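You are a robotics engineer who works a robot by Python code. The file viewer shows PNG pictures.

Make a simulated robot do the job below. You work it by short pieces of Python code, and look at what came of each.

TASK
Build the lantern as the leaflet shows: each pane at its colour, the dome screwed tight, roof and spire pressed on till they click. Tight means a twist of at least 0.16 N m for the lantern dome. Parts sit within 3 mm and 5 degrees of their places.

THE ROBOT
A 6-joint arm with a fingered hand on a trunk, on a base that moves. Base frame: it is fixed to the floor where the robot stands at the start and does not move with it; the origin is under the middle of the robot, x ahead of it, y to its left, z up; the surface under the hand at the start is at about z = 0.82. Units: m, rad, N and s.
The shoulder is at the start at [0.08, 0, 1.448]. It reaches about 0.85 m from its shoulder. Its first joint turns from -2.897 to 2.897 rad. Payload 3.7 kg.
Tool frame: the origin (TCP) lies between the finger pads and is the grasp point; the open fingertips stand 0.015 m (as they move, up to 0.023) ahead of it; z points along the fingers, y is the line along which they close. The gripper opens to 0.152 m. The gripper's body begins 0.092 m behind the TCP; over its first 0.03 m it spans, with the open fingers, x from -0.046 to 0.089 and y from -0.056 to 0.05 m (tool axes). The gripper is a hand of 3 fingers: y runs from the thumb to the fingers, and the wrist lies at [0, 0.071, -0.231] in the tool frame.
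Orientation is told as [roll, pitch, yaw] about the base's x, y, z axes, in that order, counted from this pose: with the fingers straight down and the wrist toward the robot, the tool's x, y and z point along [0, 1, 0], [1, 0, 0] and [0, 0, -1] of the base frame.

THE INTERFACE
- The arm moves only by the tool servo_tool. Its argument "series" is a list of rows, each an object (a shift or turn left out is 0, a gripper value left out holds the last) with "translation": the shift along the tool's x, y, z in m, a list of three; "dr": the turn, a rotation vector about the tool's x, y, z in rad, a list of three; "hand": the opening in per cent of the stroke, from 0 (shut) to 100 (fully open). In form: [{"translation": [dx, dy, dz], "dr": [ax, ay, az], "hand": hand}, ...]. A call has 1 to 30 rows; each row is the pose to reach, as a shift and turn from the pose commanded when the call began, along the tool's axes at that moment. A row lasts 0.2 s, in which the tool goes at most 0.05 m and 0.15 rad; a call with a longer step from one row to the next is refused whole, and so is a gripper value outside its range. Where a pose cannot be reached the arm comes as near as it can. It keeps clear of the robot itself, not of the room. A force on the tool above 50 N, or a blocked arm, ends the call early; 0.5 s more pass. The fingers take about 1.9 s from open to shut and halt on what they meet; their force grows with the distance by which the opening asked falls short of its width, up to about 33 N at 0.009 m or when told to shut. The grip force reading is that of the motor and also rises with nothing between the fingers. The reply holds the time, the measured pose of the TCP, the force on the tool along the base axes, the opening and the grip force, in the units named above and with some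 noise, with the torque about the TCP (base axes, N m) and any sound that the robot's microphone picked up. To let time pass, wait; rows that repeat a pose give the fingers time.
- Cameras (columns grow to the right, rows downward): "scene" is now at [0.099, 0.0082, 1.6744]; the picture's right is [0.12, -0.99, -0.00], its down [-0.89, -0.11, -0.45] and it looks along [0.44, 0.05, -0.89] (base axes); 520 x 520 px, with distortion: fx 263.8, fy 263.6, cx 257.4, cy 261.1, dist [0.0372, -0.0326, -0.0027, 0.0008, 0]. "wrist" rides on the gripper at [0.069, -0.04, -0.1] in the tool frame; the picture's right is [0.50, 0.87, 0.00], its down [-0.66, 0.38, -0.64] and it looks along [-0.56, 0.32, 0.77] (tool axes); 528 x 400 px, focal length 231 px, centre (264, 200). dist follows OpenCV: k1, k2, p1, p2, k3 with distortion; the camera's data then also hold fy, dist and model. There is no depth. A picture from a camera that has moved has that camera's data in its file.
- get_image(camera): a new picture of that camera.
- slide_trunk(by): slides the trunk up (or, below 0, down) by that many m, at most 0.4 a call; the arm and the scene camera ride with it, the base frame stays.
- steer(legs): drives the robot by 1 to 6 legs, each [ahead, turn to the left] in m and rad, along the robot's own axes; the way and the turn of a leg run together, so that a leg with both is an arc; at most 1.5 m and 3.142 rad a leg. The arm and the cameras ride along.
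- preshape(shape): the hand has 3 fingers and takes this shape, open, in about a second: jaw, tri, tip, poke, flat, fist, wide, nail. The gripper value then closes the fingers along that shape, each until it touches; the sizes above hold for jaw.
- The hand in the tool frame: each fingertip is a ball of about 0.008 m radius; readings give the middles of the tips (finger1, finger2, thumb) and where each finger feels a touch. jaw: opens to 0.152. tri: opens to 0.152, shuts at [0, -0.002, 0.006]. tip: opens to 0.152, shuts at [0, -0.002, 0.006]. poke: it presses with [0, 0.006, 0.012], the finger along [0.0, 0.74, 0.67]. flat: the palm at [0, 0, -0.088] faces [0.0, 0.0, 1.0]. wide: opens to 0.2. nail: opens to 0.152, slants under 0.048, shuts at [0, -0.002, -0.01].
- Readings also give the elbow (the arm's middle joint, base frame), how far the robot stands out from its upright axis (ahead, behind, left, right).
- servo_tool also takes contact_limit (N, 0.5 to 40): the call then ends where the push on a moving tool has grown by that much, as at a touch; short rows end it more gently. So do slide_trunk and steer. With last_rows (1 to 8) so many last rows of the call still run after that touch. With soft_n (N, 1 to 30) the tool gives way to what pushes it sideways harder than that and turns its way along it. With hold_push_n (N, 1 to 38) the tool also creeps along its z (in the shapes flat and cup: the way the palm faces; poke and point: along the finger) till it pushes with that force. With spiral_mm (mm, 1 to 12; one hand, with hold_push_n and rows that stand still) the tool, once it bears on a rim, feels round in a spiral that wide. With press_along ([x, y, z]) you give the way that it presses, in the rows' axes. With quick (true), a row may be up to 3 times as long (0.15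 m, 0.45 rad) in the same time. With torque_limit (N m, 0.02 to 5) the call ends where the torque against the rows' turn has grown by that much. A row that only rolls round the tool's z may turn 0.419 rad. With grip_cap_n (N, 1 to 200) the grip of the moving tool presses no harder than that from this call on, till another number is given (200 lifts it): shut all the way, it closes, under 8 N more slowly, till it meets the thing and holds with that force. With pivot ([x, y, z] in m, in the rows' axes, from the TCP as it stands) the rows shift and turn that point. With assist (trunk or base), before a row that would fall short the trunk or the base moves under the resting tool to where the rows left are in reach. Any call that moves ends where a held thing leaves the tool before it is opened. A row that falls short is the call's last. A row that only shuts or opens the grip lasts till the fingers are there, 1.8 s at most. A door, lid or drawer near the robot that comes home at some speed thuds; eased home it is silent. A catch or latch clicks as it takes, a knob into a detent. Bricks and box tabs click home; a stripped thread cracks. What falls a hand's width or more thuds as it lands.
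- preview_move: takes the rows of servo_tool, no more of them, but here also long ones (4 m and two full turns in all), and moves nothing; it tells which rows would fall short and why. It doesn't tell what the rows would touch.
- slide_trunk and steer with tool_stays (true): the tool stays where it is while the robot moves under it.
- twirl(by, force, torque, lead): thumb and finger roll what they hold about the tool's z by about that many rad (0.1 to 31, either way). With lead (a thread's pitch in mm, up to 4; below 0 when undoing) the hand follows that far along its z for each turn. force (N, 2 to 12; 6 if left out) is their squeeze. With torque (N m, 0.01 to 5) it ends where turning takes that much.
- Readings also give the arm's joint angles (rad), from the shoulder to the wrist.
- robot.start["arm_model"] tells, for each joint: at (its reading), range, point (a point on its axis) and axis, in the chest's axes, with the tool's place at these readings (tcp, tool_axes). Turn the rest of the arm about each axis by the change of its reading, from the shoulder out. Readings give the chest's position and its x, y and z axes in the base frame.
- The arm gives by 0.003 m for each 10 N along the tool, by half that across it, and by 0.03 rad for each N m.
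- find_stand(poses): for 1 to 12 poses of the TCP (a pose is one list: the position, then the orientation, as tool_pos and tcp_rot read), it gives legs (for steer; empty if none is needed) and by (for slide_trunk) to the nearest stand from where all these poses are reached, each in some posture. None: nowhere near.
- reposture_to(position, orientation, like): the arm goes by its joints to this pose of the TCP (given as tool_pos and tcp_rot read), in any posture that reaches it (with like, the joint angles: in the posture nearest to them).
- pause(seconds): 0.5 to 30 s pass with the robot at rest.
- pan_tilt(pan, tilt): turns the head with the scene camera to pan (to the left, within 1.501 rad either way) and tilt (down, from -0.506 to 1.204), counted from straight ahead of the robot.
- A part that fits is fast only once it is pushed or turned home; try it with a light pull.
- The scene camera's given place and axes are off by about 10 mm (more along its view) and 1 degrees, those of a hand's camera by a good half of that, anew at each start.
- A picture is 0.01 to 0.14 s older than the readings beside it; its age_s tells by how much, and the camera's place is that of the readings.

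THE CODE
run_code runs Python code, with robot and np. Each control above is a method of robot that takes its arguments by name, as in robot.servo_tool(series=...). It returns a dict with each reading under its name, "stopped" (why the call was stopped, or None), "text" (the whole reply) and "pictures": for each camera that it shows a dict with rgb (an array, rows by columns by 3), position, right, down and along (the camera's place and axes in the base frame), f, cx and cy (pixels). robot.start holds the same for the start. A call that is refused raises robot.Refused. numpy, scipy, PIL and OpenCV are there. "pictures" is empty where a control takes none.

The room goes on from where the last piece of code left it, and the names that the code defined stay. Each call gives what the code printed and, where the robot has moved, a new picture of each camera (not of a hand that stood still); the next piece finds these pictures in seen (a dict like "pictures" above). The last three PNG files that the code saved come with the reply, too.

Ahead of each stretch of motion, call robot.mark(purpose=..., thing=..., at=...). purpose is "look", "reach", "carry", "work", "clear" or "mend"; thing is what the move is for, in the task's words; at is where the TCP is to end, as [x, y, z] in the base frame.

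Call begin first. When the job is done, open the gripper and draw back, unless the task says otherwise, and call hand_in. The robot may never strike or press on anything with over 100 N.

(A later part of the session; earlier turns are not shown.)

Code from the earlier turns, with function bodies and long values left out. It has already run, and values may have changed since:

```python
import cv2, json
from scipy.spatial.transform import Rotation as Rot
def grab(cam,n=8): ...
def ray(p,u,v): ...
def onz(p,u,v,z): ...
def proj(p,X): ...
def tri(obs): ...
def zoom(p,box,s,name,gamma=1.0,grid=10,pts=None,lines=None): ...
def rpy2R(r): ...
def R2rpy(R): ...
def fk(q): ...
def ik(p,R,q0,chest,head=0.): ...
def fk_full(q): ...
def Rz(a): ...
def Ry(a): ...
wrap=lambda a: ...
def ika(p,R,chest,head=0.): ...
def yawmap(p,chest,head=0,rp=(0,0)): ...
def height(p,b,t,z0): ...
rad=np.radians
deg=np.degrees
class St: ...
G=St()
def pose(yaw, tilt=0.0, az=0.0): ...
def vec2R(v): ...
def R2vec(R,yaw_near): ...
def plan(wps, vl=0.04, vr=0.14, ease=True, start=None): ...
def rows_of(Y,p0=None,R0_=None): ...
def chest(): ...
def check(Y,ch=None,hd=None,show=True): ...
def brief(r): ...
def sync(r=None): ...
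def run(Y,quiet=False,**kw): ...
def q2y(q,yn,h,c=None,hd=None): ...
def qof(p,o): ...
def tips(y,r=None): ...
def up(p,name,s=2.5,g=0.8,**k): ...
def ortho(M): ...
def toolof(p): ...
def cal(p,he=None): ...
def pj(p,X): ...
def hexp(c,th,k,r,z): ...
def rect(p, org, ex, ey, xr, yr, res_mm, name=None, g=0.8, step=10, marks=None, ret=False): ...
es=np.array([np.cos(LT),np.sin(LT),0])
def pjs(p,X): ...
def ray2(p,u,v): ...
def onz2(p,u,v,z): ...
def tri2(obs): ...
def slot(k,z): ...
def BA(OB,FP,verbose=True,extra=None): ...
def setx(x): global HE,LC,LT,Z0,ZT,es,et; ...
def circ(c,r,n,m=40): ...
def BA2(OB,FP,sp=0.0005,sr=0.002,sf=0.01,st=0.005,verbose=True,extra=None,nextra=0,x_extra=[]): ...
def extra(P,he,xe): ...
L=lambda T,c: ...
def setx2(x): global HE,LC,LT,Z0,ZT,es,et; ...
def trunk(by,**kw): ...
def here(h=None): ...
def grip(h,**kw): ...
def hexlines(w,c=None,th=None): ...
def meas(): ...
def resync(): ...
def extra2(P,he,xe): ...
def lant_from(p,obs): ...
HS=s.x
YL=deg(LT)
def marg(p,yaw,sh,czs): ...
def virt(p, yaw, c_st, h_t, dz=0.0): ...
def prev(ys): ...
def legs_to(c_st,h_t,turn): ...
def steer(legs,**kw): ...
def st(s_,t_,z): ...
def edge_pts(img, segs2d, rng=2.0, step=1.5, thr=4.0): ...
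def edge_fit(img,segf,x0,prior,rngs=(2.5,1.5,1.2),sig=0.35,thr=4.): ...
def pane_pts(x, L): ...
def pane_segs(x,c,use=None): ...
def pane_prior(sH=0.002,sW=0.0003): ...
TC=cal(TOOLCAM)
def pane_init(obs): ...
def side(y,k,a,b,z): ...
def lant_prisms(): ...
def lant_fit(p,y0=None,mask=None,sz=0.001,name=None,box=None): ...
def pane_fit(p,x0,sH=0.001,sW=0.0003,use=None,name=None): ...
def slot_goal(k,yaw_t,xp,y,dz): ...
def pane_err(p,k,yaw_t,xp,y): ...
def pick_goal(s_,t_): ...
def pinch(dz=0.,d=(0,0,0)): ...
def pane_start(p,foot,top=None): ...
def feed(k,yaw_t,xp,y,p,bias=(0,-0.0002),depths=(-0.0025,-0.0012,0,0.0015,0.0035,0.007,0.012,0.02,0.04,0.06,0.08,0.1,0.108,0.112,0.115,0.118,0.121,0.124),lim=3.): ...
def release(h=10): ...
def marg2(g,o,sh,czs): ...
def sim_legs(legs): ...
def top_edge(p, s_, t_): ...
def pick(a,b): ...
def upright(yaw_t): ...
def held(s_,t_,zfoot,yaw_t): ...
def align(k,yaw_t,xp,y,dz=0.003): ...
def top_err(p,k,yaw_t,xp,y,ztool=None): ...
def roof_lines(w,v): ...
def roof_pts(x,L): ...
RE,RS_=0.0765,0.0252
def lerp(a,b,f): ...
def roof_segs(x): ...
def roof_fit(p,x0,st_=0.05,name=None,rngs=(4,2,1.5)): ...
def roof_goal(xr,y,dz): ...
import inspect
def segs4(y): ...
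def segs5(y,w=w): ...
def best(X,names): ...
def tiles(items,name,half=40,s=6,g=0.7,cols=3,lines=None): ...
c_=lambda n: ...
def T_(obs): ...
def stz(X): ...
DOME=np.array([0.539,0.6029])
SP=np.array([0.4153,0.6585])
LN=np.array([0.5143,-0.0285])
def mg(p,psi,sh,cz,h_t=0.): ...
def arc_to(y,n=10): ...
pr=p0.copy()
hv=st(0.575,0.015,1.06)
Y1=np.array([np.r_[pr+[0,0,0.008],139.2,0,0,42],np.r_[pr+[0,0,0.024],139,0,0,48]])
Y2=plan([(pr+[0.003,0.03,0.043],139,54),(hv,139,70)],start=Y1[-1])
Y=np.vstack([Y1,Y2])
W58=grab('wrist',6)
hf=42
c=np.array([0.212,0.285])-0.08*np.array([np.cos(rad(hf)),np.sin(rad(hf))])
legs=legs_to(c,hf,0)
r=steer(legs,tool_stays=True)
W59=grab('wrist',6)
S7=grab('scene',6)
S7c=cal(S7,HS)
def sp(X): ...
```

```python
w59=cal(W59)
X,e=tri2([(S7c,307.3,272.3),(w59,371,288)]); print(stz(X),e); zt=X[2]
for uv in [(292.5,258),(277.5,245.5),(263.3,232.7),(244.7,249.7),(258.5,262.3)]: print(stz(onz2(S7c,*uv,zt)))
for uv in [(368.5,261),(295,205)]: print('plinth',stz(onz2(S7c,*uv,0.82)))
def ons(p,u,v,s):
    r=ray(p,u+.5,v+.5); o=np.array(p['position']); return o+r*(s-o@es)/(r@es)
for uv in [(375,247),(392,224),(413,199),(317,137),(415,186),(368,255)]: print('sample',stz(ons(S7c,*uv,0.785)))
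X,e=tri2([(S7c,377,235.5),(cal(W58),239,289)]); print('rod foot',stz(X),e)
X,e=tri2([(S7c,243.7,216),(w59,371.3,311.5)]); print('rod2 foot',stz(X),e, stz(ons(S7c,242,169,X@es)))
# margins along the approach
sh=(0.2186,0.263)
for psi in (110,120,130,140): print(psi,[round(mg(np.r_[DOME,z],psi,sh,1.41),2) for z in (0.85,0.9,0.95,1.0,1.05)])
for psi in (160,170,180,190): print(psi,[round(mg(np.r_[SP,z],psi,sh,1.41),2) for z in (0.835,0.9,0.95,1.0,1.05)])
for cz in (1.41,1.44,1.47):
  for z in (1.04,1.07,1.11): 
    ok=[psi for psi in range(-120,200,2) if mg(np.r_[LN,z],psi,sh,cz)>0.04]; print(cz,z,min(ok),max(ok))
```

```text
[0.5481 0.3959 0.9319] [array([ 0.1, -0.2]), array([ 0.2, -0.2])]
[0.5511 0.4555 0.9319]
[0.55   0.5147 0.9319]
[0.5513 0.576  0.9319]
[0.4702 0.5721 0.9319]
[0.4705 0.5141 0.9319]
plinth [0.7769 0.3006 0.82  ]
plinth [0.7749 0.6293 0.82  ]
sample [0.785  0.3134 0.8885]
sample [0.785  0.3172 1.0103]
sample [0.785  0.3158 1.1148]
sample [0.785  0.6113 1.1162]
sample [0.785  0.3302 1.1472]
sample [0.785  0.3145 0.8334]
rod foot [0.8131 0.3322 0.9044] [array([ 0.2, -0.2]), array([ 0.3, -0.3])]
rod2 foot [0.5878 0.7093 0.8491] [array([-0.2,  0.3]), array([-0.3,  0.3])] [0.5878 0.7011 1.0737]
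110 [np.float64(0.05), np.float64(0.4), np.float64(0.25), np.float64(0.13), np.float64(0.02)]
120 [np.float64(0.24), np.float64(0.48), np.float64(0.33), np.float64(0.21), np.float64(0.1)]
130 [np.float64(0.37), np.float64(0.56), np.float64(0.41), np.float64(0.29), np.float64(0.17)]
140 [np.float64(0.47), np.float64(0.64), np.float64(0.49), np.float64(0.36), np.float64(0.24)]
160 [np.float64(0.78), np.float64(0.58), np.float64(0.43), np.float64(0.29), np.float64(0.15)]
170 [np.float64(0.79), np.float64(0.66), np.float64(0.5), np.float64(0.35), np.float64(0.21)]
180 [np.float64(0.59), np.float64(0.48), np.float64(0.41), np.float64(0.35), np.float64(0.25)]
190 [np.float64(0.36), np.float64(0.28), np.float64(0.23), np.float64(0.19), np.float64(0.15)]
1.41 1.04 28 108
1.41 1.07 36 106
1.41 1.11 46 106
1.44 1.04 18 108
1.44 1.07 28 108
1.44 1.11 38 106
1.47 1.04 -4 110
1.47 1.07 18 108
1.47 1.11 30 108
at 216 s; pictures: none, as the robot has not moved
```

```python
def sil_pts(W,X,half=45,thr=0.5):
    w=cal(W); uv=pj(w,X)[0]; a=W['rgb'].astype(float); c=(a[...,1]+a[...,2])/2-a[...,0]
    c=c/np.maximum((a[...,1]+a[...,2])/2,20)
    K=6; u0,v0=max(0,int(uv[0]-half)),max(0,int(uv[1]-half)); sub=c[v0:int(uv[1]+half),u0:int(uv[0]+half)]
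    big=cv2.resize(sub,None,fx=K,fy=K,interpolation=cv2.INTER_LINEAR); m=(big>0.3).astype(np.uint8)
    n,lab=cv2.connectedComponents(m); l=lab[int((uv[1]-v0)*K),int((uv[0]-u0)*K)]
    cs,_=cv2.findContours((lab==l).astype(np.uint8),cv2.RETR_EXTERNAL,cv2.CHAIN_APPROX_NONE); q=max(cs,key=len)[:,0,:]
    return (q+.5)/K-.5+[u0,v0]
# for each height, the largest circle about the axis that stays inside all silhouettes
def prof(W,c,zs):
    w=cal(W); q=sil_pts(W,np.r_[c,0.85]).astype(np.float32); out=[]
    for z in zs:
        P=np.array([onz2(w,u,v,z)[:2] for u,v in q[::3]]); 
        out.append(cv2.minEnclosingCircle(P.astype(np.float32))[1] if 0 else np.sort(np.linalg.norm(P-c,axis=1))[0])
    return np.array(out)
zs=np.arange(0.822,0.882,0.004); print((zs*1000).round(0))
for n,dc in [('W6',0),('W4',0),('W3',0),('W59',0),('W21',0)]:
    W=globals()[n]; best_=None
    for dx in np.arange(-0.004,0.0041,0.001):
        d=np.cross(cal(W)['position']-np.r_[DOME,0.85],[0,0,1])[:2]; d/=np.linalg.norm(d)
        pr_=prof(W,DOME+dx*d,zs[4:10]).sum()
        if best_ is None or pr_>best_[0]: best_=(pr_,dx,d)
    print(n,round(best_[1],3),(prof(W,DOME+best_[1]*best_[2],zs)*1000).round(1))
```

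```text
[822. 826. 830. 834. 838. 842. 846. 850. 854. 858. 862. 866. 870. 874. 878. 882.]
W6 0.0 [22.3 22.3 22.2 22.8 24.5 26.4 27.5 27.5 26.6 25.2 23.2 20.2 16.6 13.  10.3  2.9]
W4 0.001 [22.1 22.1 22.4 23.4 25.1 26.8 27.5 27.3 26.4 25.  23.3 20.1 16.5 13.3 10.8  5.5]
W3 -0.001 [22.1 22.  22.1 23.2 24.9 26.3 27.  27.1 26.4 24.6 22.7 19.2 15.8 12.9 10.4  4.2]
W59 0.001 [20.9 21.1 21.6 22.9 24.2 25.7 26.6 27.1 26.3 25.  23.  20.  16.4 13.5 11.1  8. ]
W21 0.0 [21.2 21.  21.4 22.4 23.8 25.6 26.4 26.6 26.9 25.9 23.6 20.8 17.4 14.4 11.9 10.3]
at 216 s; pictures: none, as the robot has not moved
```

```python
resync(); print(G.p,R2vec(G.R,G.yaw))
yd=125+YL
Y=plan([(st(0.66,0.24,1.01),yd,62),(st(0.70,0.37,0.955),yd,50),(np.r_[DOME,0.905],yd,48)])
print(check(Y,show=False),prev(Y)); print(np.c_[[stz(y[:3]) for y in Y],Y[:,3],Y[:,6]].round(3))
robot.mark(purpose='reach',thing='dome',at=[float(DOME[0]),float(DOME[1]),0.854])
r=run(Y)
W60=grab('wrist',6); w=cal(W60)
up(W60,'a.png',lines=[pj(w,circ(np.r_[DOME,z],r_,[0,0,1])) for z,r_ in ((0.848,0.0272),(0.8805,0.0105),(0.82,0.022))])
```

```text
[0.5344 0.1897 1.0604] [139.5201  -0.025    0.1636]
0.19493089891699977 every row is in reach

[[  0.575   0.023   1.059 140.032  96.547]
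 [  0.59    0.057   1.054 141.01   89.924]
 [  0.604   0.091   1.048 141.899  83.706]
 [  0.618   0.126   1.041 142.667  77.921]
 [  0.631   0.16    1.032 143.282  72.593]
 [  0.644   0.194   1.023 143.711  67.744]
 [  0.656   0.228   1.014 143.922  63.394]
 [  0.668   0.262   1.004 143.938  59.587]
 [  0.678   0.297   0.993 143.938  56.271]
 [  0.689   0.33    0.98  143.938  53.293]
 [  0.698   0.362   0.962 143.938  50.659]
 [  0.704   0.384   0.933 143.938  48.816]
 [  0.705   0.392   0.914 143.938  48.214]
 [  0.706   0.395   0.905 143.938  48.   ]]
stopped : None | t : 218.8 | tool_pos : [0.5407, 0.6019, 0.908] | tcp_rot : [0.0, 0.004, 2.51] | ft_force : [0.4, 0.3, 0.6] | wrist_torque : [0.0, -0.02, -0.02] | gripper_width : 0.0726 | grip_force : 0.0 | fingertips : [[0.0377, 0.022, 0.0059], [-0.0385, 0.0219, 0.0065], [-0.0007, -0.0454, 0.0056]] | joint angles : [0.29, 0.6, 0.0, 1.061, -0.688, -1.51, -1.789] | joints allow a turn about the tool's z of : [0.873, -1.047] | trunk travel left (down, up) : [-0.77, 0.07] | robot x, y, heading : [0.0806, 0.251, 1.023] | chest position : [0.0798, 0.2519, 1.4104] | 
err mm [ 1.7 -1.   3. ]
at 219 s; pictures: scene, wrist, a.png
```

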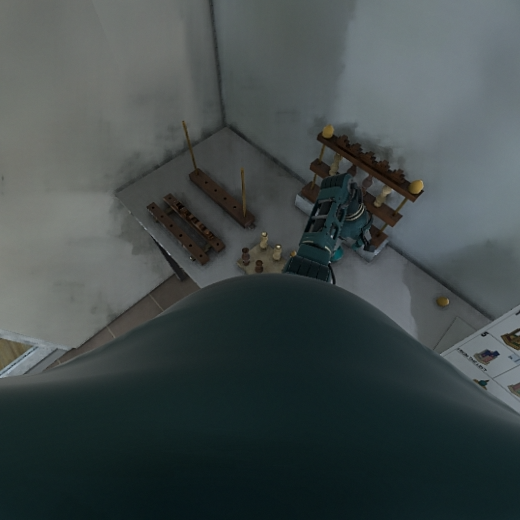

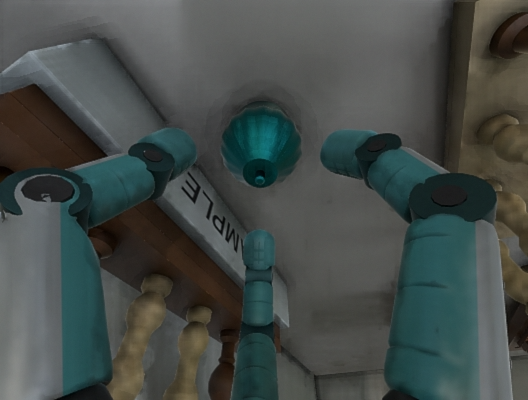

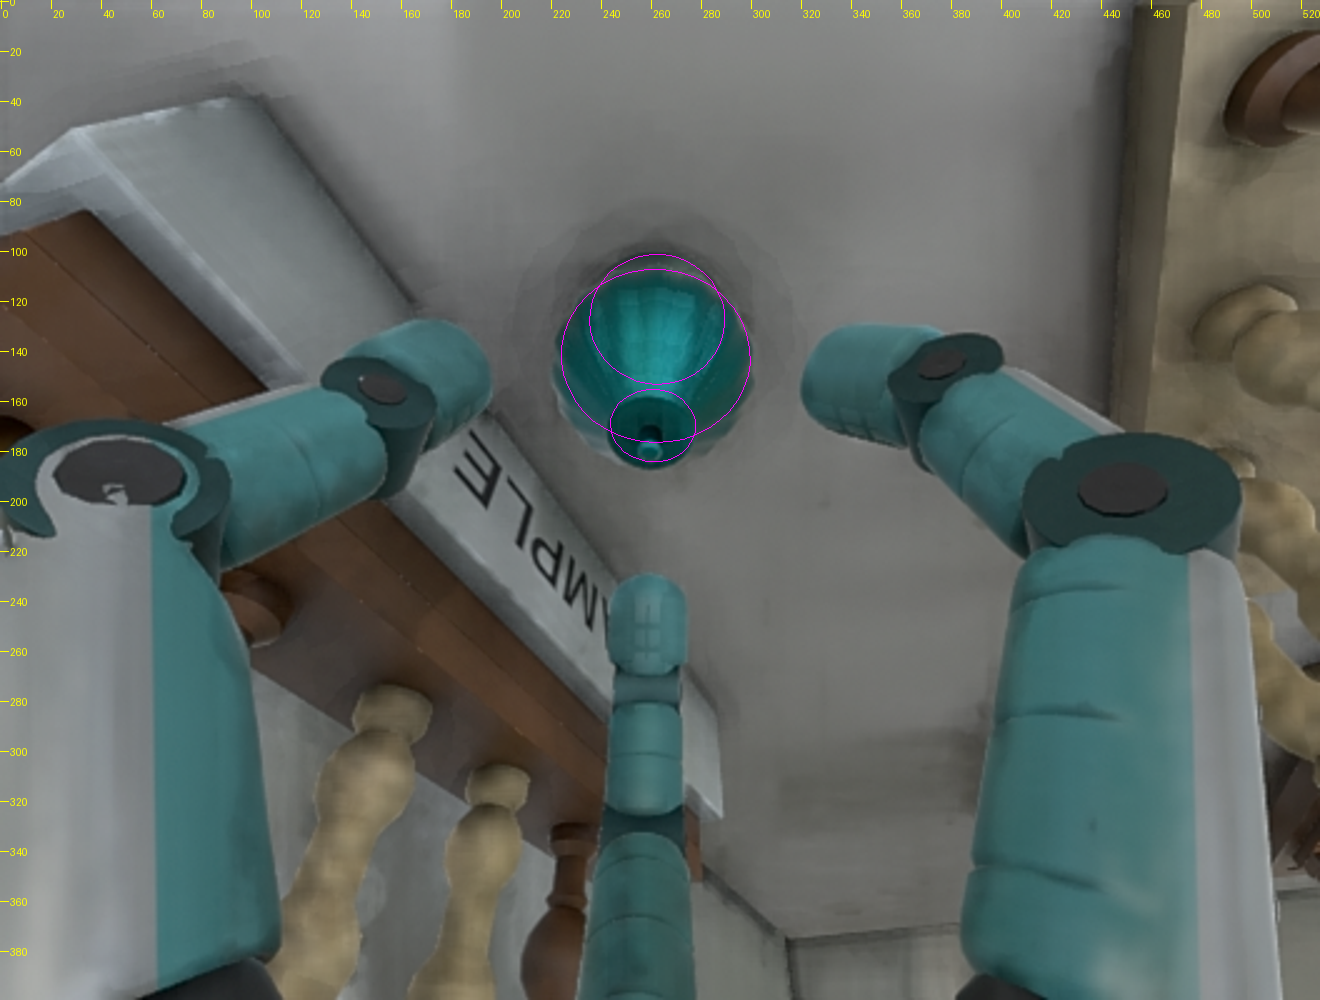

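```python
zoom(W60,(210,90,310,200),11,'a.png',0.6)
p,R=toolof(W60); print(p,R2vec(R,144),G.p)
def circ_segs(w,c,r_,a0=0,a1=360,n=24,nrm=None):
    a=rad(np.linspace(a0,a1,n+1)); uv=pj(w,np.c_[c[0]+r_*np.cos(a),c[1]+r_*np.sin(a),np.full(n+1,c[2])]); return [uv[i:i+2] for i in range(n)]
c0=onz2(w,259.5,172,0.8805); print(c0,onz2(w,259.2,179.8,0.888))
x,Q,e,sd=edge_fit(W60['rgb'],lambda x:circ_segs(w,[x[0],x[1],0.8805],x[2]),np.r_[c0[:2],0.0105],lambda x:np.r_[(x[2]-0.0105)/0.002]); print(x,e,sd)
zoom(W60,(210,90,310,200),11,'a.png',0.6,lines=circ_segs(w,[x[0],x[1],0.8805],x[2])+circ_segs(w,[x[0],x[1],0.848],0.028)+circ_segs(w,[x[0],x[1],0.82],0.022)+circ_segs(w,[x[0],x[1],0.888],0.003))
```

```text
[0.5401 0.6026 0.9056] [143.9061   0.1972  -0.182 ] [0.539  0.6029 0.905 ]
[0.5399 0.604  0.8805] [0.5399 0.6045 0.888 ]
[0.5399 0.605  0.0109] 0.11699754791686079 [0.0001 0.0001 0.    ]
at 219 s; pictures: a.png
```

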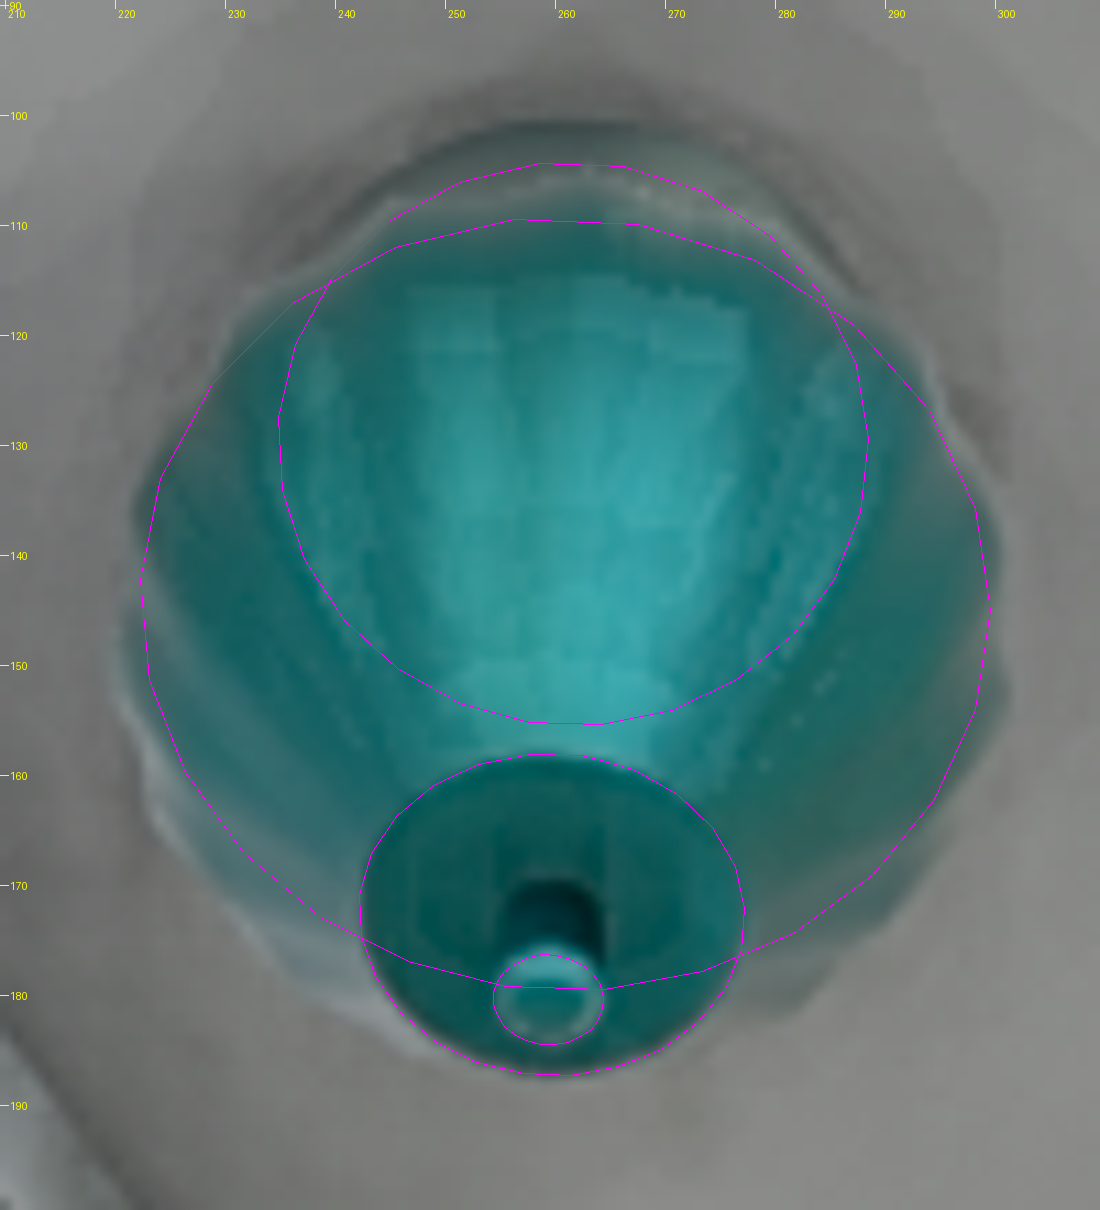

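```python
g=np.r_[DOME+[0.0003,0.0003],0.854]
Y=plan([(g,yd,45)],vl=0.016); print(Y.round(3))
r=run(Y)
r=grip(0,grip_cap_n=16)
W61=grab('wrist',6); up(W61,'a.png')
```

```text
[[  0.539   0.603   0.899 143.938   0.      0.     47.651]
 [  0.539   0.603   0.887 143.938   0.      0.     46.953]
 [  0.539   0.603   0.875 143.938   0.      0.     46.256]
 [  0.539   0.603   0.863 143.938   0.      0.     45.558]
 [  0.539   0.603   0.857 143.938   0.      0.     45.174]
 [  0.539   0.603   0.854 143.938   0.      0.     45.   ]]
stopped : None | t : 220.5 | tool_pos : [0.5415, 0.6003, 0.8558] | tcp_rot : [-0.002, 0.004, 2.51] | ft_force : [0.3, -0.3, -0.1] | wrist_torque : [-0.04, -0.01, -0.05] | gripper_width : 0.069 | grip_force : 0.0 | fingertips : [[0.0379, 0.0212, 0.0053], [-0.037, 0.0207, 0.0057], [0.0006, -0.0435, 0.006]] | joint angles : [0.291, 0.641, 0.0, 0.789, -0.709, -1.328, -1.641] | joints allow a turn about the tool's z of : [0.349, -1.047] | trunk travel left (down, up) : [-0.77, 0.07] | robot x, y, heading : [0.0806, 0.2511, 1.023] | chest position : [0.0797, 0.2517, 1.4104] | 
err mm [ 2.2 -2.9  1.8]
stopped : None | t : 222.2 | tool_pos : [0.5415, 0.601, 0.8546] | tcp_rot : [-0.002, 0.003, 2.51] | ft_force : [0.1, -1.4, 0.3] | mean force : [-0.08, 0.1, -0.17] | wrist_torque : [0.0, -0.03, 0.0] | gripper_width : 0.0505 | grip_force : 16.3 | fingertips : [[0.0291, 0.0169, 0.0044], [-0.031, 0.0184, 0.006], [-0.0001, -0.0295, 0.0055]] | touch : [[0.0251, 0.0155, 0.0067], [-0.0262, 0.0158, 0.0058], [-0.0002, -0.0235, 0.0071]] | joint angles : [0.291, 0.641, 0.0, 0.787, -0.709, -1.326, -1.639] | joints allow a turn about the tool's z of : [0.349, -1.047] | trunk travel left (down, up) : [-0.77, 0.07] | robot x, y, heading : [0.0806, 0.2511, 1.023] | chest position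 : [0.0798, 0.2518, 1.4104] | 
err mm [ 2.2 -2.2  0.6]
at 222 s; pictures: scene, wrist, a.png
```

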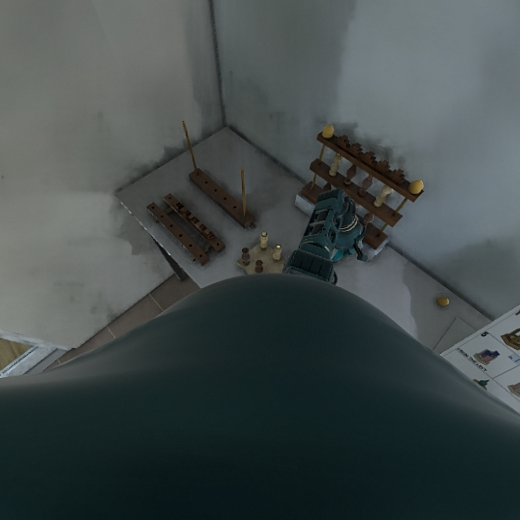

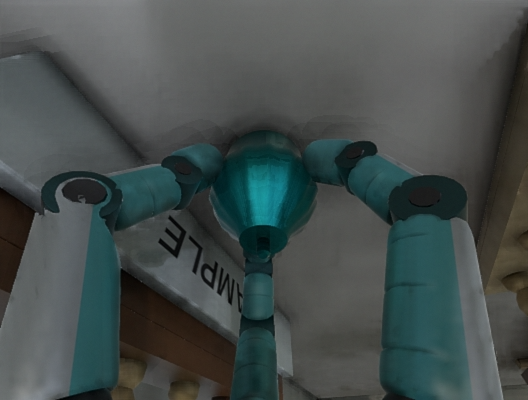

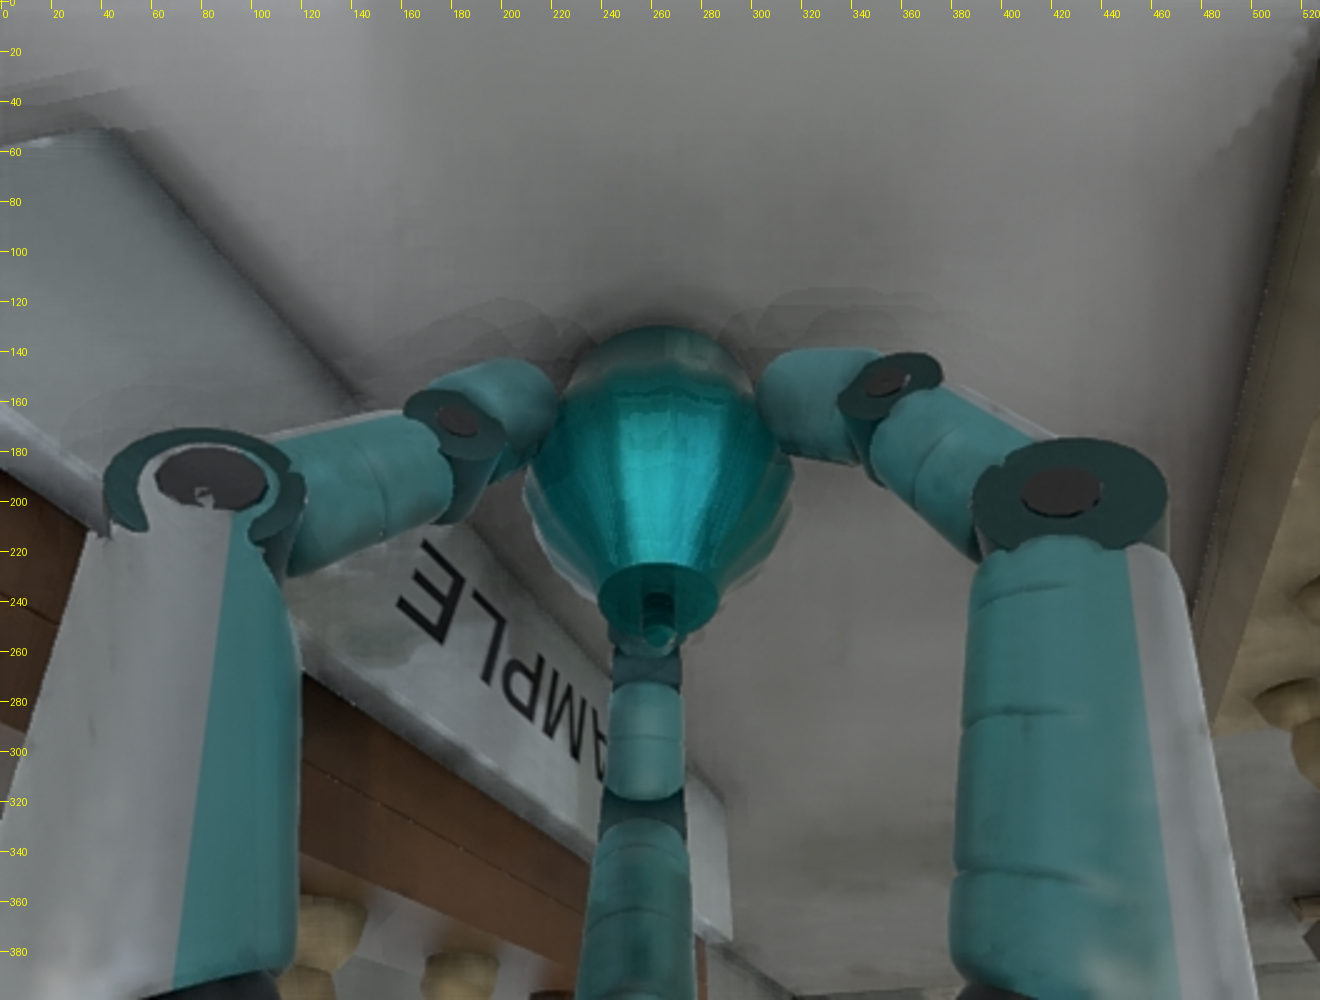

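```python
w=cal(W61); p,R=toolof(W61); print(p,R2vec(R,144))
def dome_segs(x,cam=TC):
    # x: top centre (tool), tilt rotvec xy ; axis down = tool z
    Rd=Rot.from_rotvec([x[3],x[4],0]).as_matrix()
    def ring(r_,dz,a0,a1,n):
        a=rad(np.linspace(a0,a1,n+1)); P=x[:3]+np.c_[r_*np.cos(a),r_*np.sin(a),np.full(n+1,dz)]@Rd.T; uv=pj(cam,P); return [uv[i:i+2] for i in range(n)]
    return ring(x[5],0,-150,90,16)+ring(x[6],DH,-65,5,8)
DH=0.0605
x0=np.array([-0.0007,0.0036,-0.0265,0,0,0.0107,0.0222])
x,Q,e,sd=edge_fit(W61['rgb'],dome_segs,x0,lambda x:np.r_[x[3:5]/0.004,(x[5]-0.0108)/0.0005,(x[6]-0.0222)/0.0005,(x[2]+0.0262)/0.001],rngs=(4,2,1.5)); print(x.round(4),e,sd.round(4))
xd=x.copy(); print('top',p+R@x[:3])
zoom(W61,(195,115,330,275),7,'a.png',0.6,lines=dome_segs(x),pts=Q)
```

```text
[0.5407 0.6022 0.854 ] [143.9774   0.147   -0.2116]
[ 0.0009  0.0032 -0.0295  0.0025  0.0041  0.0107  0.0242] 0.208888657332975 [0.0015 0.0009 0.0014 0.0036 0.0052 0.0002 0.0011]
top [0.5375 0.6034 0.8835]
at 222 s; pictures: a.png
```

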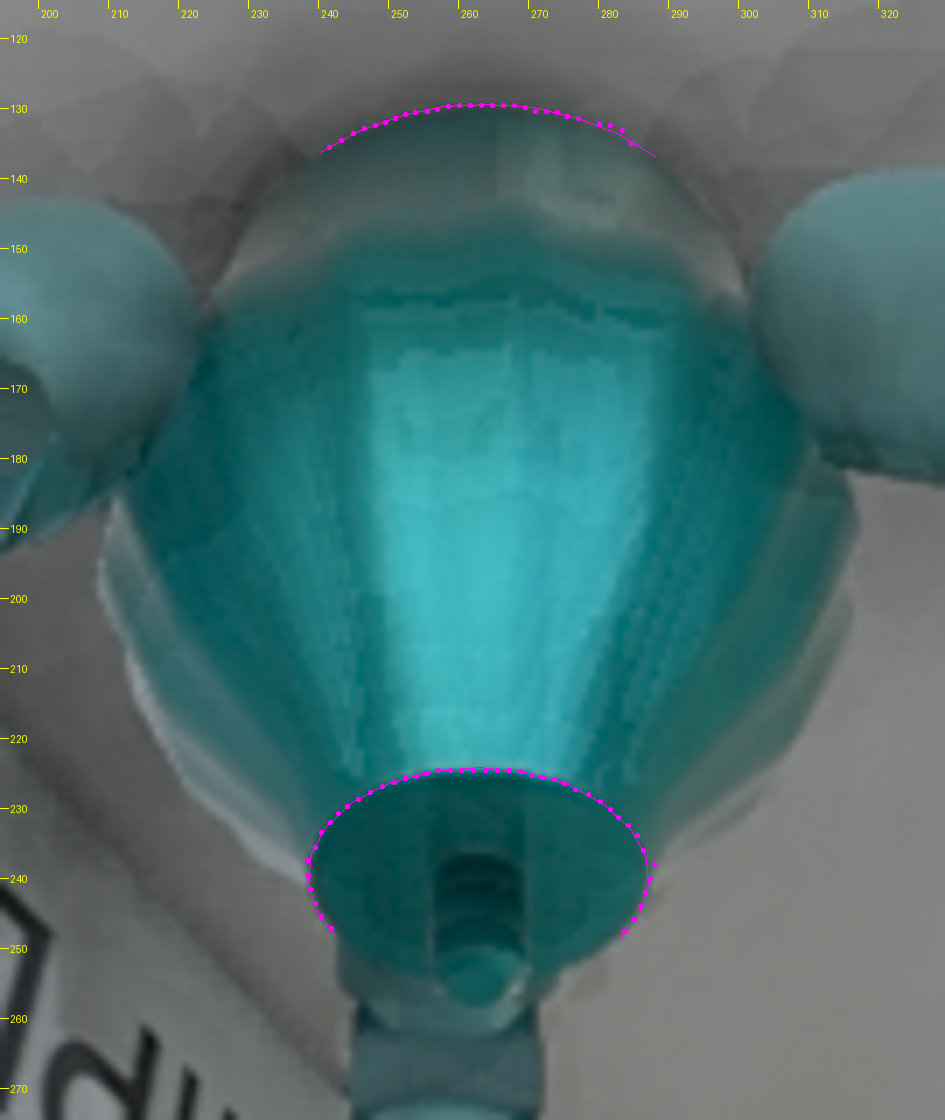

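```python
xb=np.array([0.0009,0.0032,0.031])  # dome's bottom centre in the tool frame
ZN=0.9596+0.054
yl=103+YL
goal=np.r_[LN,ZN+0.010]-vec2R([yl,0,0])@xb
Y=plan([(g+[0,0,0.035],yd,0),(st(0.685,0.33,0.96),yd,0),(st(0.62,0.12,1.04),122+YL,0),(st(0.525,-0.10,1.07),109+YL,0),(goal+[0,0.004,0.008],yl,0),(goal,yl,0)])
print(goal,check(Y,show=False),prev(Y)); print(np.c_[[stz(y[:3]) for y in Y],Y[:,3]-YL,[check([y],show=False) for y in Y]].round(3))
```

```text
[ 0.5168 -0.0307  1.0546] 0.12281089574279758 every row is in reach

[[  0.706   0.396   0.873 125.      0.61 ]
 [  0.704   0.389   0.909 125.      0.487]
 [  0.696   0.364   0.936 125.      0.401]
 [  0.686   0.334   0.957 125.      0.342]
 [  0.677   0.303   0.976 124.915   0.297]
 [  0.667   0.271   0.992 124.638   0.264]
 [  0.657   0.237   1.006 124.212   0.24 ]
 [  0.647   0.203   1.018 123.668   0.223]
 [  0.636   0.168   1.029 123.026   0.212]
 [  0.624   0.133   1.037 122.299   0.208]
 [  0.612   0.098   1.044 121.373   0.208]
 [  0.599   0.064   1.051 119.854   0.207]
 [  0.584   0.03    1.057 117.875   0.208]
 [  0.569  -0.004   1.063 115.601   0.214]
 [  0.554  -0.038   1.067 113.19    0.195]
 [  0.538  -0.072   1.069 110.799   0.172]
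 [  0.522  -0.107   1.07  108.567   0.152]
 [  0.505  -0.14    1.069 106.094   0.14 ]
 [  0.488  -0.174   1.066 103.733   0.131]
 [  0.48   -0.193   1.063 103.      0.123]
 [  0.479  -0.197   1.055 103.      0.124]]
at 222 s; pictures: scene, wrist
```

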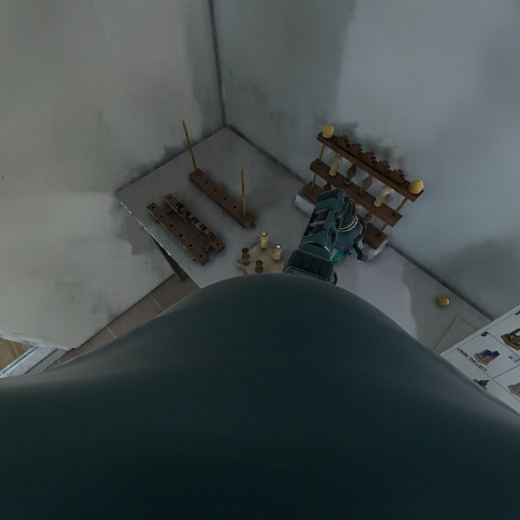

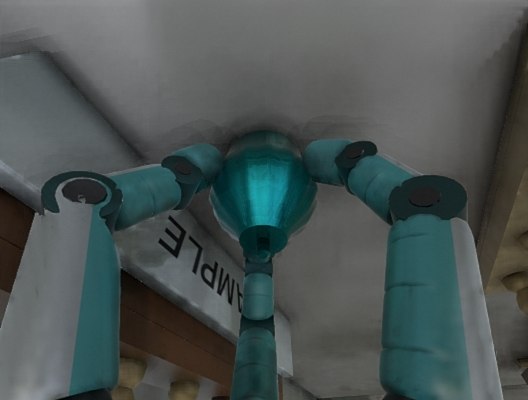

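```python
robot.mark(purpose='carry',thing='dome',at=(goal-[0,0,0.014]).tolist())
r=run(Y)
W62=grab('wrist',6); up(W62,'a.png')
x,Q,e,sd=edge_fit(W62['rgb'],dome_segs,xd,lambda x:np.r_[x[3:5]/0.02,(x[5]-xd[5])/0.0001,(x[6]-xd[6])/0.0001,(x[2]-xd[2])/0.001],rngs=(3,2,1.5)); print(x.round(4),e,sd.round(4),xd.round(4))
```

```text
stopped : None | t : 226.9 | tool_pos : [0.5184, -0.0321, 1.057] | tcp_rot : [-0.002, 0.0, 2.125] | ft_force : [-0.6, -0.9, -0.7] | wrist_torque : [-0.03, 0.02, 0.01] | gripper_width : 0.0502 | grip_force : 15.5 | fingertips : [[0.0291, 0.0169, 0.0044], [-0.031, 0.0184, 0.006], [0.0002, -0.0296, 0.0049]] | touch : [[0.0238, 0.0155, 0.0058], [-0.0256, 0.0157, 0.0056], [0.0002, -0.0239, 0.0064]] | joint angles : [1.703, 0.644, 0.0, 1.571, -0.211, -1.546, -2.876] | joints allow a turn about the tool's z of : [1.396, 0.0] | trunk travel left (down, up) : [-0.77, 0.07] | robot x, y, heading : [0.0806, 0.2511, 1.023] | chest position : [0.0799, 0.2518, 1.4104] | 
err mm [ 1.6 -1.4  2.4]
[ 0.0007  0.0027 -0.0292  0.0005  0.0031  0.0107  0.0242] 0.2687690384445769 [0.0005 0.0003 0.0005 0.0038 0.0056 0.0001 0.0001] [ 0.0009  0.0032 -0.0295  0.0025  0.0041  0.0107  0.0242]
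at 227 s; pictures: scene, wrist, a.png
```

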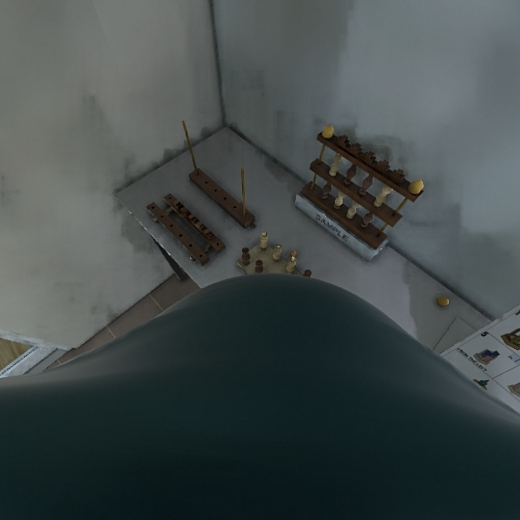

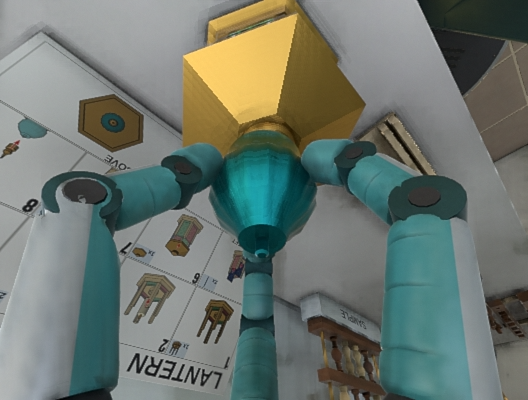

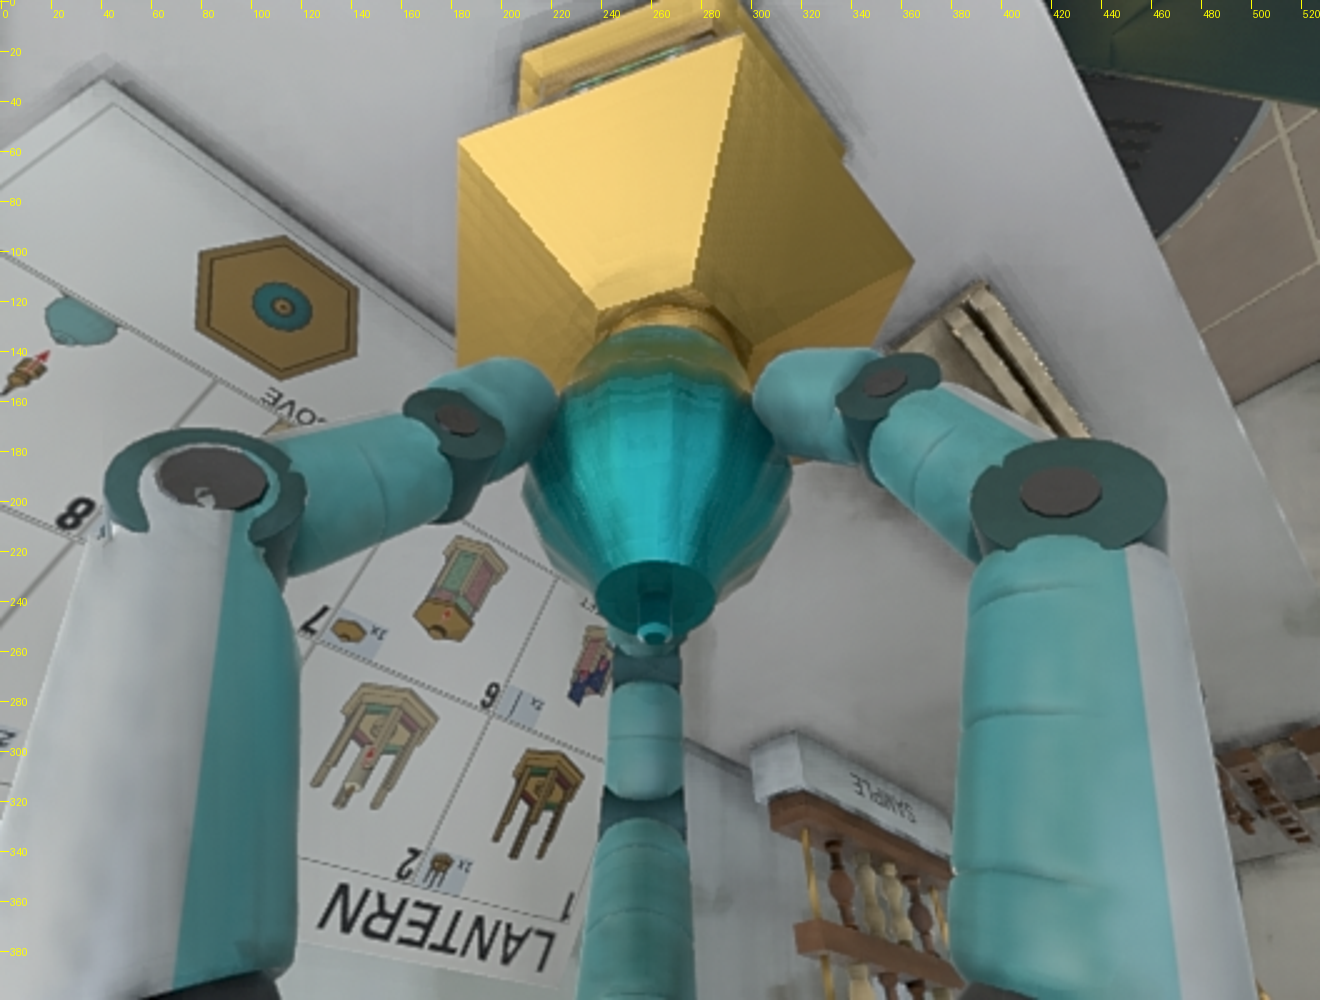

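```python
ZE=0.9596
def roofw_segs(y,w,ks,rs):
    E=lambda k:hexp(y[:2],y[2],k,RE,ZE+0.014+y[3]); S=lambda k:hexp(y[:2],y[2],k,RS_,ZE+0.040+y[3])
    L=[(E(k),E(k+1),a,b) for k,a,b in ks]+[(E(k),S(k),a,b) for k,a,b in rs]
    return [pj(w,np.array([lerp(a,b,f0),lerp(a,b,f1)])) for a,b,f0,f1 in L]
def roofw_auto(W,y0,name=None,sz=0.003,bad=None):
    # fit the seated roof: keeps only edge pieces with brass on the inner side
    w=cal(W); img=W['rgb'].astype(float); y0=np.array(y0,float)
    def brass(uv):
        if not(3<uv[0]<524 and 3<uv[1]<396): return False
        c=img[int(round(uv[1])),int(round(uv[0]))]; return c[0]-c[2]>35 and c[0]>c[1]
    def teal(uv):
        if not(3<uv[0]<524 and 3<uv[1]<396): return True
        c=img[int(round(uv[1])),int(round(uv[0]))]; return c[1]-c[0]>8
    ks=[];rs=[];cen=pj(w,np.r_[y0[:2],ZE+0.02])[0]
    for k in range(6):
        for i in range(8):
            f0,f1=(i+.1)/8,(i+.9)/8
            s_=roofw_segs(y0,w,[(k,f0,f1)],[])[0]; m=s_.mean(0); d=(cen-m)/np.linalg.norm(cen-m)
            if brass(m+4*d) and not any(teal(q+a*d) for q in s_ for a in (-4,0,4)) and not brass(m-5*d): ks.append((k,f0,f1))
            s_=roofw_segs(y0,w,[],[(k,f0,f1)])[0]; m=s_.mean(0); d=s_[1]-s_[0]; n=np.array([-d[1],d[0]])/np.linalg.norm(d)
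            if i>0 and all(brass(q+a*n) for q in s_ for a in (-4,4)):
                c1,c2=[img[int(round(q[1])),int(round(q[0]))] for q in (m+4*n,m-4*n)]
                if np.abs(c1-c2).max()>14: rs.append((k,f0,f1))
    y,Q,e,sd=edge_fit(W['rgb'],lambda y:roofw_segs(y,w,ks,rs),y0,lambda y:np.r_[y[3]/sz],rngs=(3.5,2,1.5))
    if name:
        lo=np.maximum(Q.min(0)-15,0).astype(int);hi=np.minimum(Q.max(0)+15,[528,400]).astype(int)
        zoom(W,(*lo,*hi),min(1300/(hi[0]-lo[0]),1100/(hi[1]-lo[1])),name,0.8,lines=roofw_segs(y,w,ks,rs)+[pj(w,circ(np.r_[y[:2],ZE+0.040+y[3]],0.0188,[0,0,1]))])
    return y,e,sd,len(Q)
y,e,sd,n=roofw_auto(W62,np.r_[LN,rad(19),0],'a.png'); print(y.round(4),deg(y[2]),e,sd.round(4),n)
y,e,sd,n=roofw_auto(W62,y,'a.png'); print(y.round(4),deg(y[2]),e,sd.round(4),n)
p,R=toolof(W62); xb=np.array([0.0008,0.0028,0.0312]); print('tool',p,R2vec(R,122),'dome bottom',p+R@xb,'G',G.p, 'offset',(np.r_[y[:2],ZN+y[3]]-(p+R@xb)).round(4))
```

```text
[ 0.5145 -0.0288  0.3333 -0.0002] 19.09636457296602 0.2497807724591009 [0.     0.     0.0007 0.0001] 217
[ 0.5145 -0.0288  0.3333 -0.0002] 19.095344411250824 0.2493489762636812 [0.     0.     0.0007 0.0001] 220
tool [ 0.5183 -0.0319  1.0556] [121.9802   0.0814   0.0539] dome bottom [ 0.5162 -0.0299  1.0244] G [ 0.5168 -0.0307  1.0546] offset [-0.0017  0.0011 -0.011 ]
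at 227 s; pictures: a.png
```

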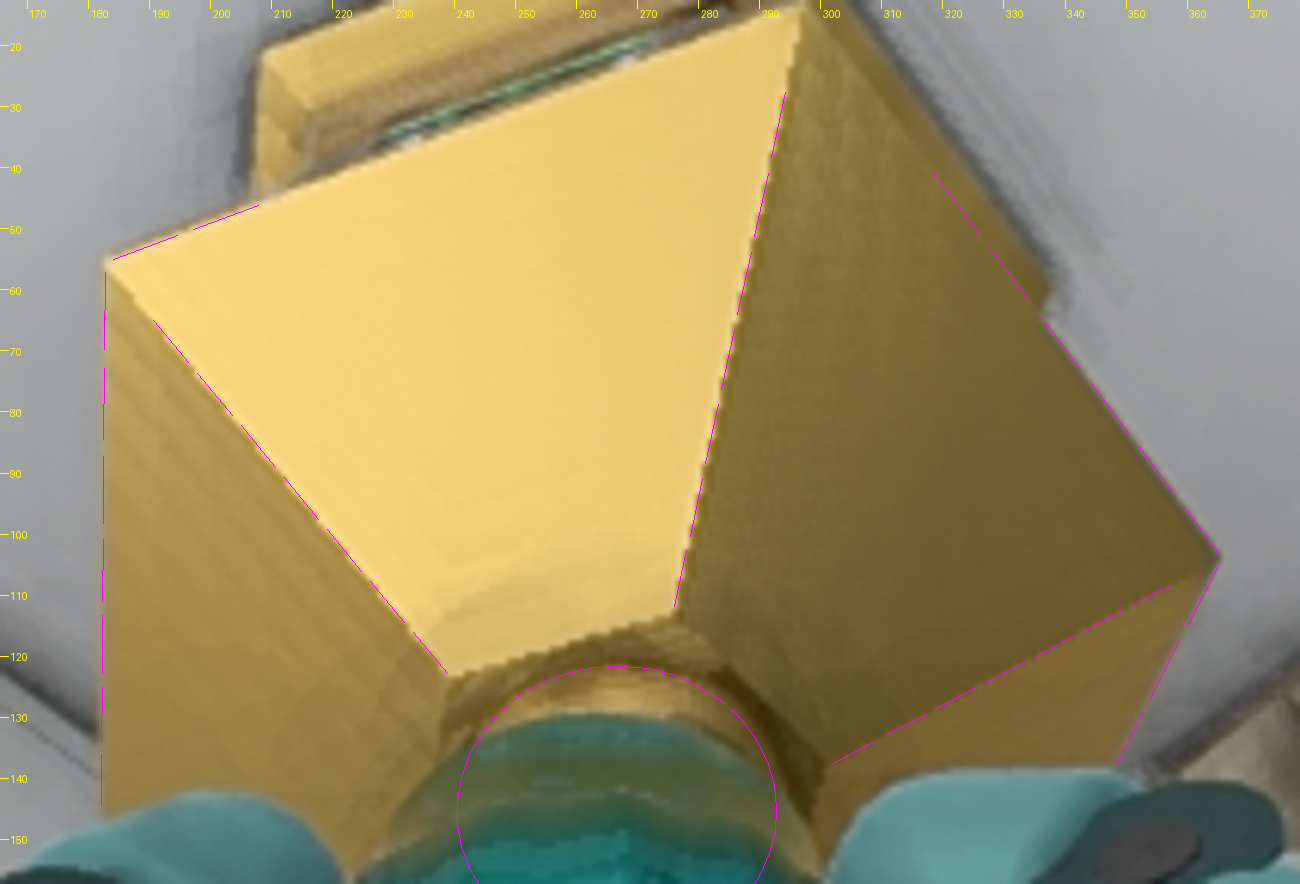

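```python
pd=G.p+[-0.0017,0.0011,0]; o=np.r_[yl,0,0]
Y=np.array([np.r_[pd-[0,0,dz],o,0] for dz in (0.003,0.006,0.009,0.011,0.013,0.015,0.017,0.019,0.021,0.023,0.025)])
r=run(Y,contact_limit=3.5)
W63=grab('wrist',6)
def dome_rep(W,name='a.png',y0=None):
    y,e,sd,n=roofw_auto(W,yR if y0 is None else y0); p,R=toolof(W)
    x,Q,e2,sd2=edge_fit(W['rgb'],dome_segs,xd,lambda x:np.r_[x[3:5]/0.05,(x[5]-xd[5])/0.0001,(x[6]-xd[6])/0.0001,(x[2]-xd[2])/0.001],rngs=(4,2,1.5))
    Rd=Rot.from_rotvec([x[3],x[4],0]).as_matrix(); top=p+R@x[:3]; bot=p+R@(x[:3]+Rd@[0,0,DH]); n0=np.r_[y[:2],ZN+y[3]]
    print('roof',y.round(4),round(deg(y[2]),2),round(e,2),'| tool',p.round(4),R2vec(R,G.yaw).round(2),'| dome in tool',x.round(4),round(e2,2),'\n top-neck mm',((top-n0)*1000).round(1),'bottom-neck mm',((bot-n0)*1000).round(1))
    zoom(W,(185,95,340,275),6.5,name,0.7,lines=dome_segs(x)); return y,x
yR=y.copy(); _=dome_rep(W63)
```

```text
t: 228.8
tool_pos: [0.5163, -0.0324, 1.0436]
tcp_rot: [-0.001, 0.001, 2.128]
ft_force: [0.0, 0.2, -2.2]
wrist_torque: [0.05, -0.04, -0.02]
gripper_width: 0.0506
grip_force: 16.1
shape: tip
fingertips: [[0.0291, 0.0169, 0.0044], [-0.0303, 0.0181, 0.006], [0.0002, -0.0296, 0.0049]]
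touch: [[0.0243, 0.0154, 0.0061], [-0.026, 0.016, 0.0061], [-0.0003, -0.0243, 0.0057]]
joint angles: [1.707, 0.62, 0.0, 1.566, -0.208, -1.515, -2.873]
elbow: [0.2951, 0.1785, 1.1533]
joints allow a turn about the tool's z of: [1.396, 0.0]
trunk travel left (down, up): [-0.77, 0.07]
robot x, y, heading: [0.0806, 0.2511, 1.023]
stands out: [0.268, 0.268, 0.304, 0.59]
chest position: [0.0799, 0.2514, 1.4103]
chest axes: [[0.522, 0.8529, 0.0001], [-0.8529, 0.522, 0.0003], [0.0002, -0.0002, 1.0]]
head pan, tilt: [0.12, 1.107]
stopped in row 7: the force on the tool changed by as much as was asked; the commanded pose now lies on the row's line, as far along as the tool got
roof [ 0.5141 -0.029   0.3326 -0.    ] 19.06 0.25 | tool [ 0.5154 -0.032   1.0429] [121.98   0.11  -0.04] | dome in tool [ 0.0012  0.0023 -0.0294  0.0159  0.0123  0.0107  0.0242] 0.4 
 top-neck mm [-1.  -1.6 58.7] bottom-neck mm [-1.  -2.9 -1.8]
at 229 s; pictures: scene, wrist, a.png
```

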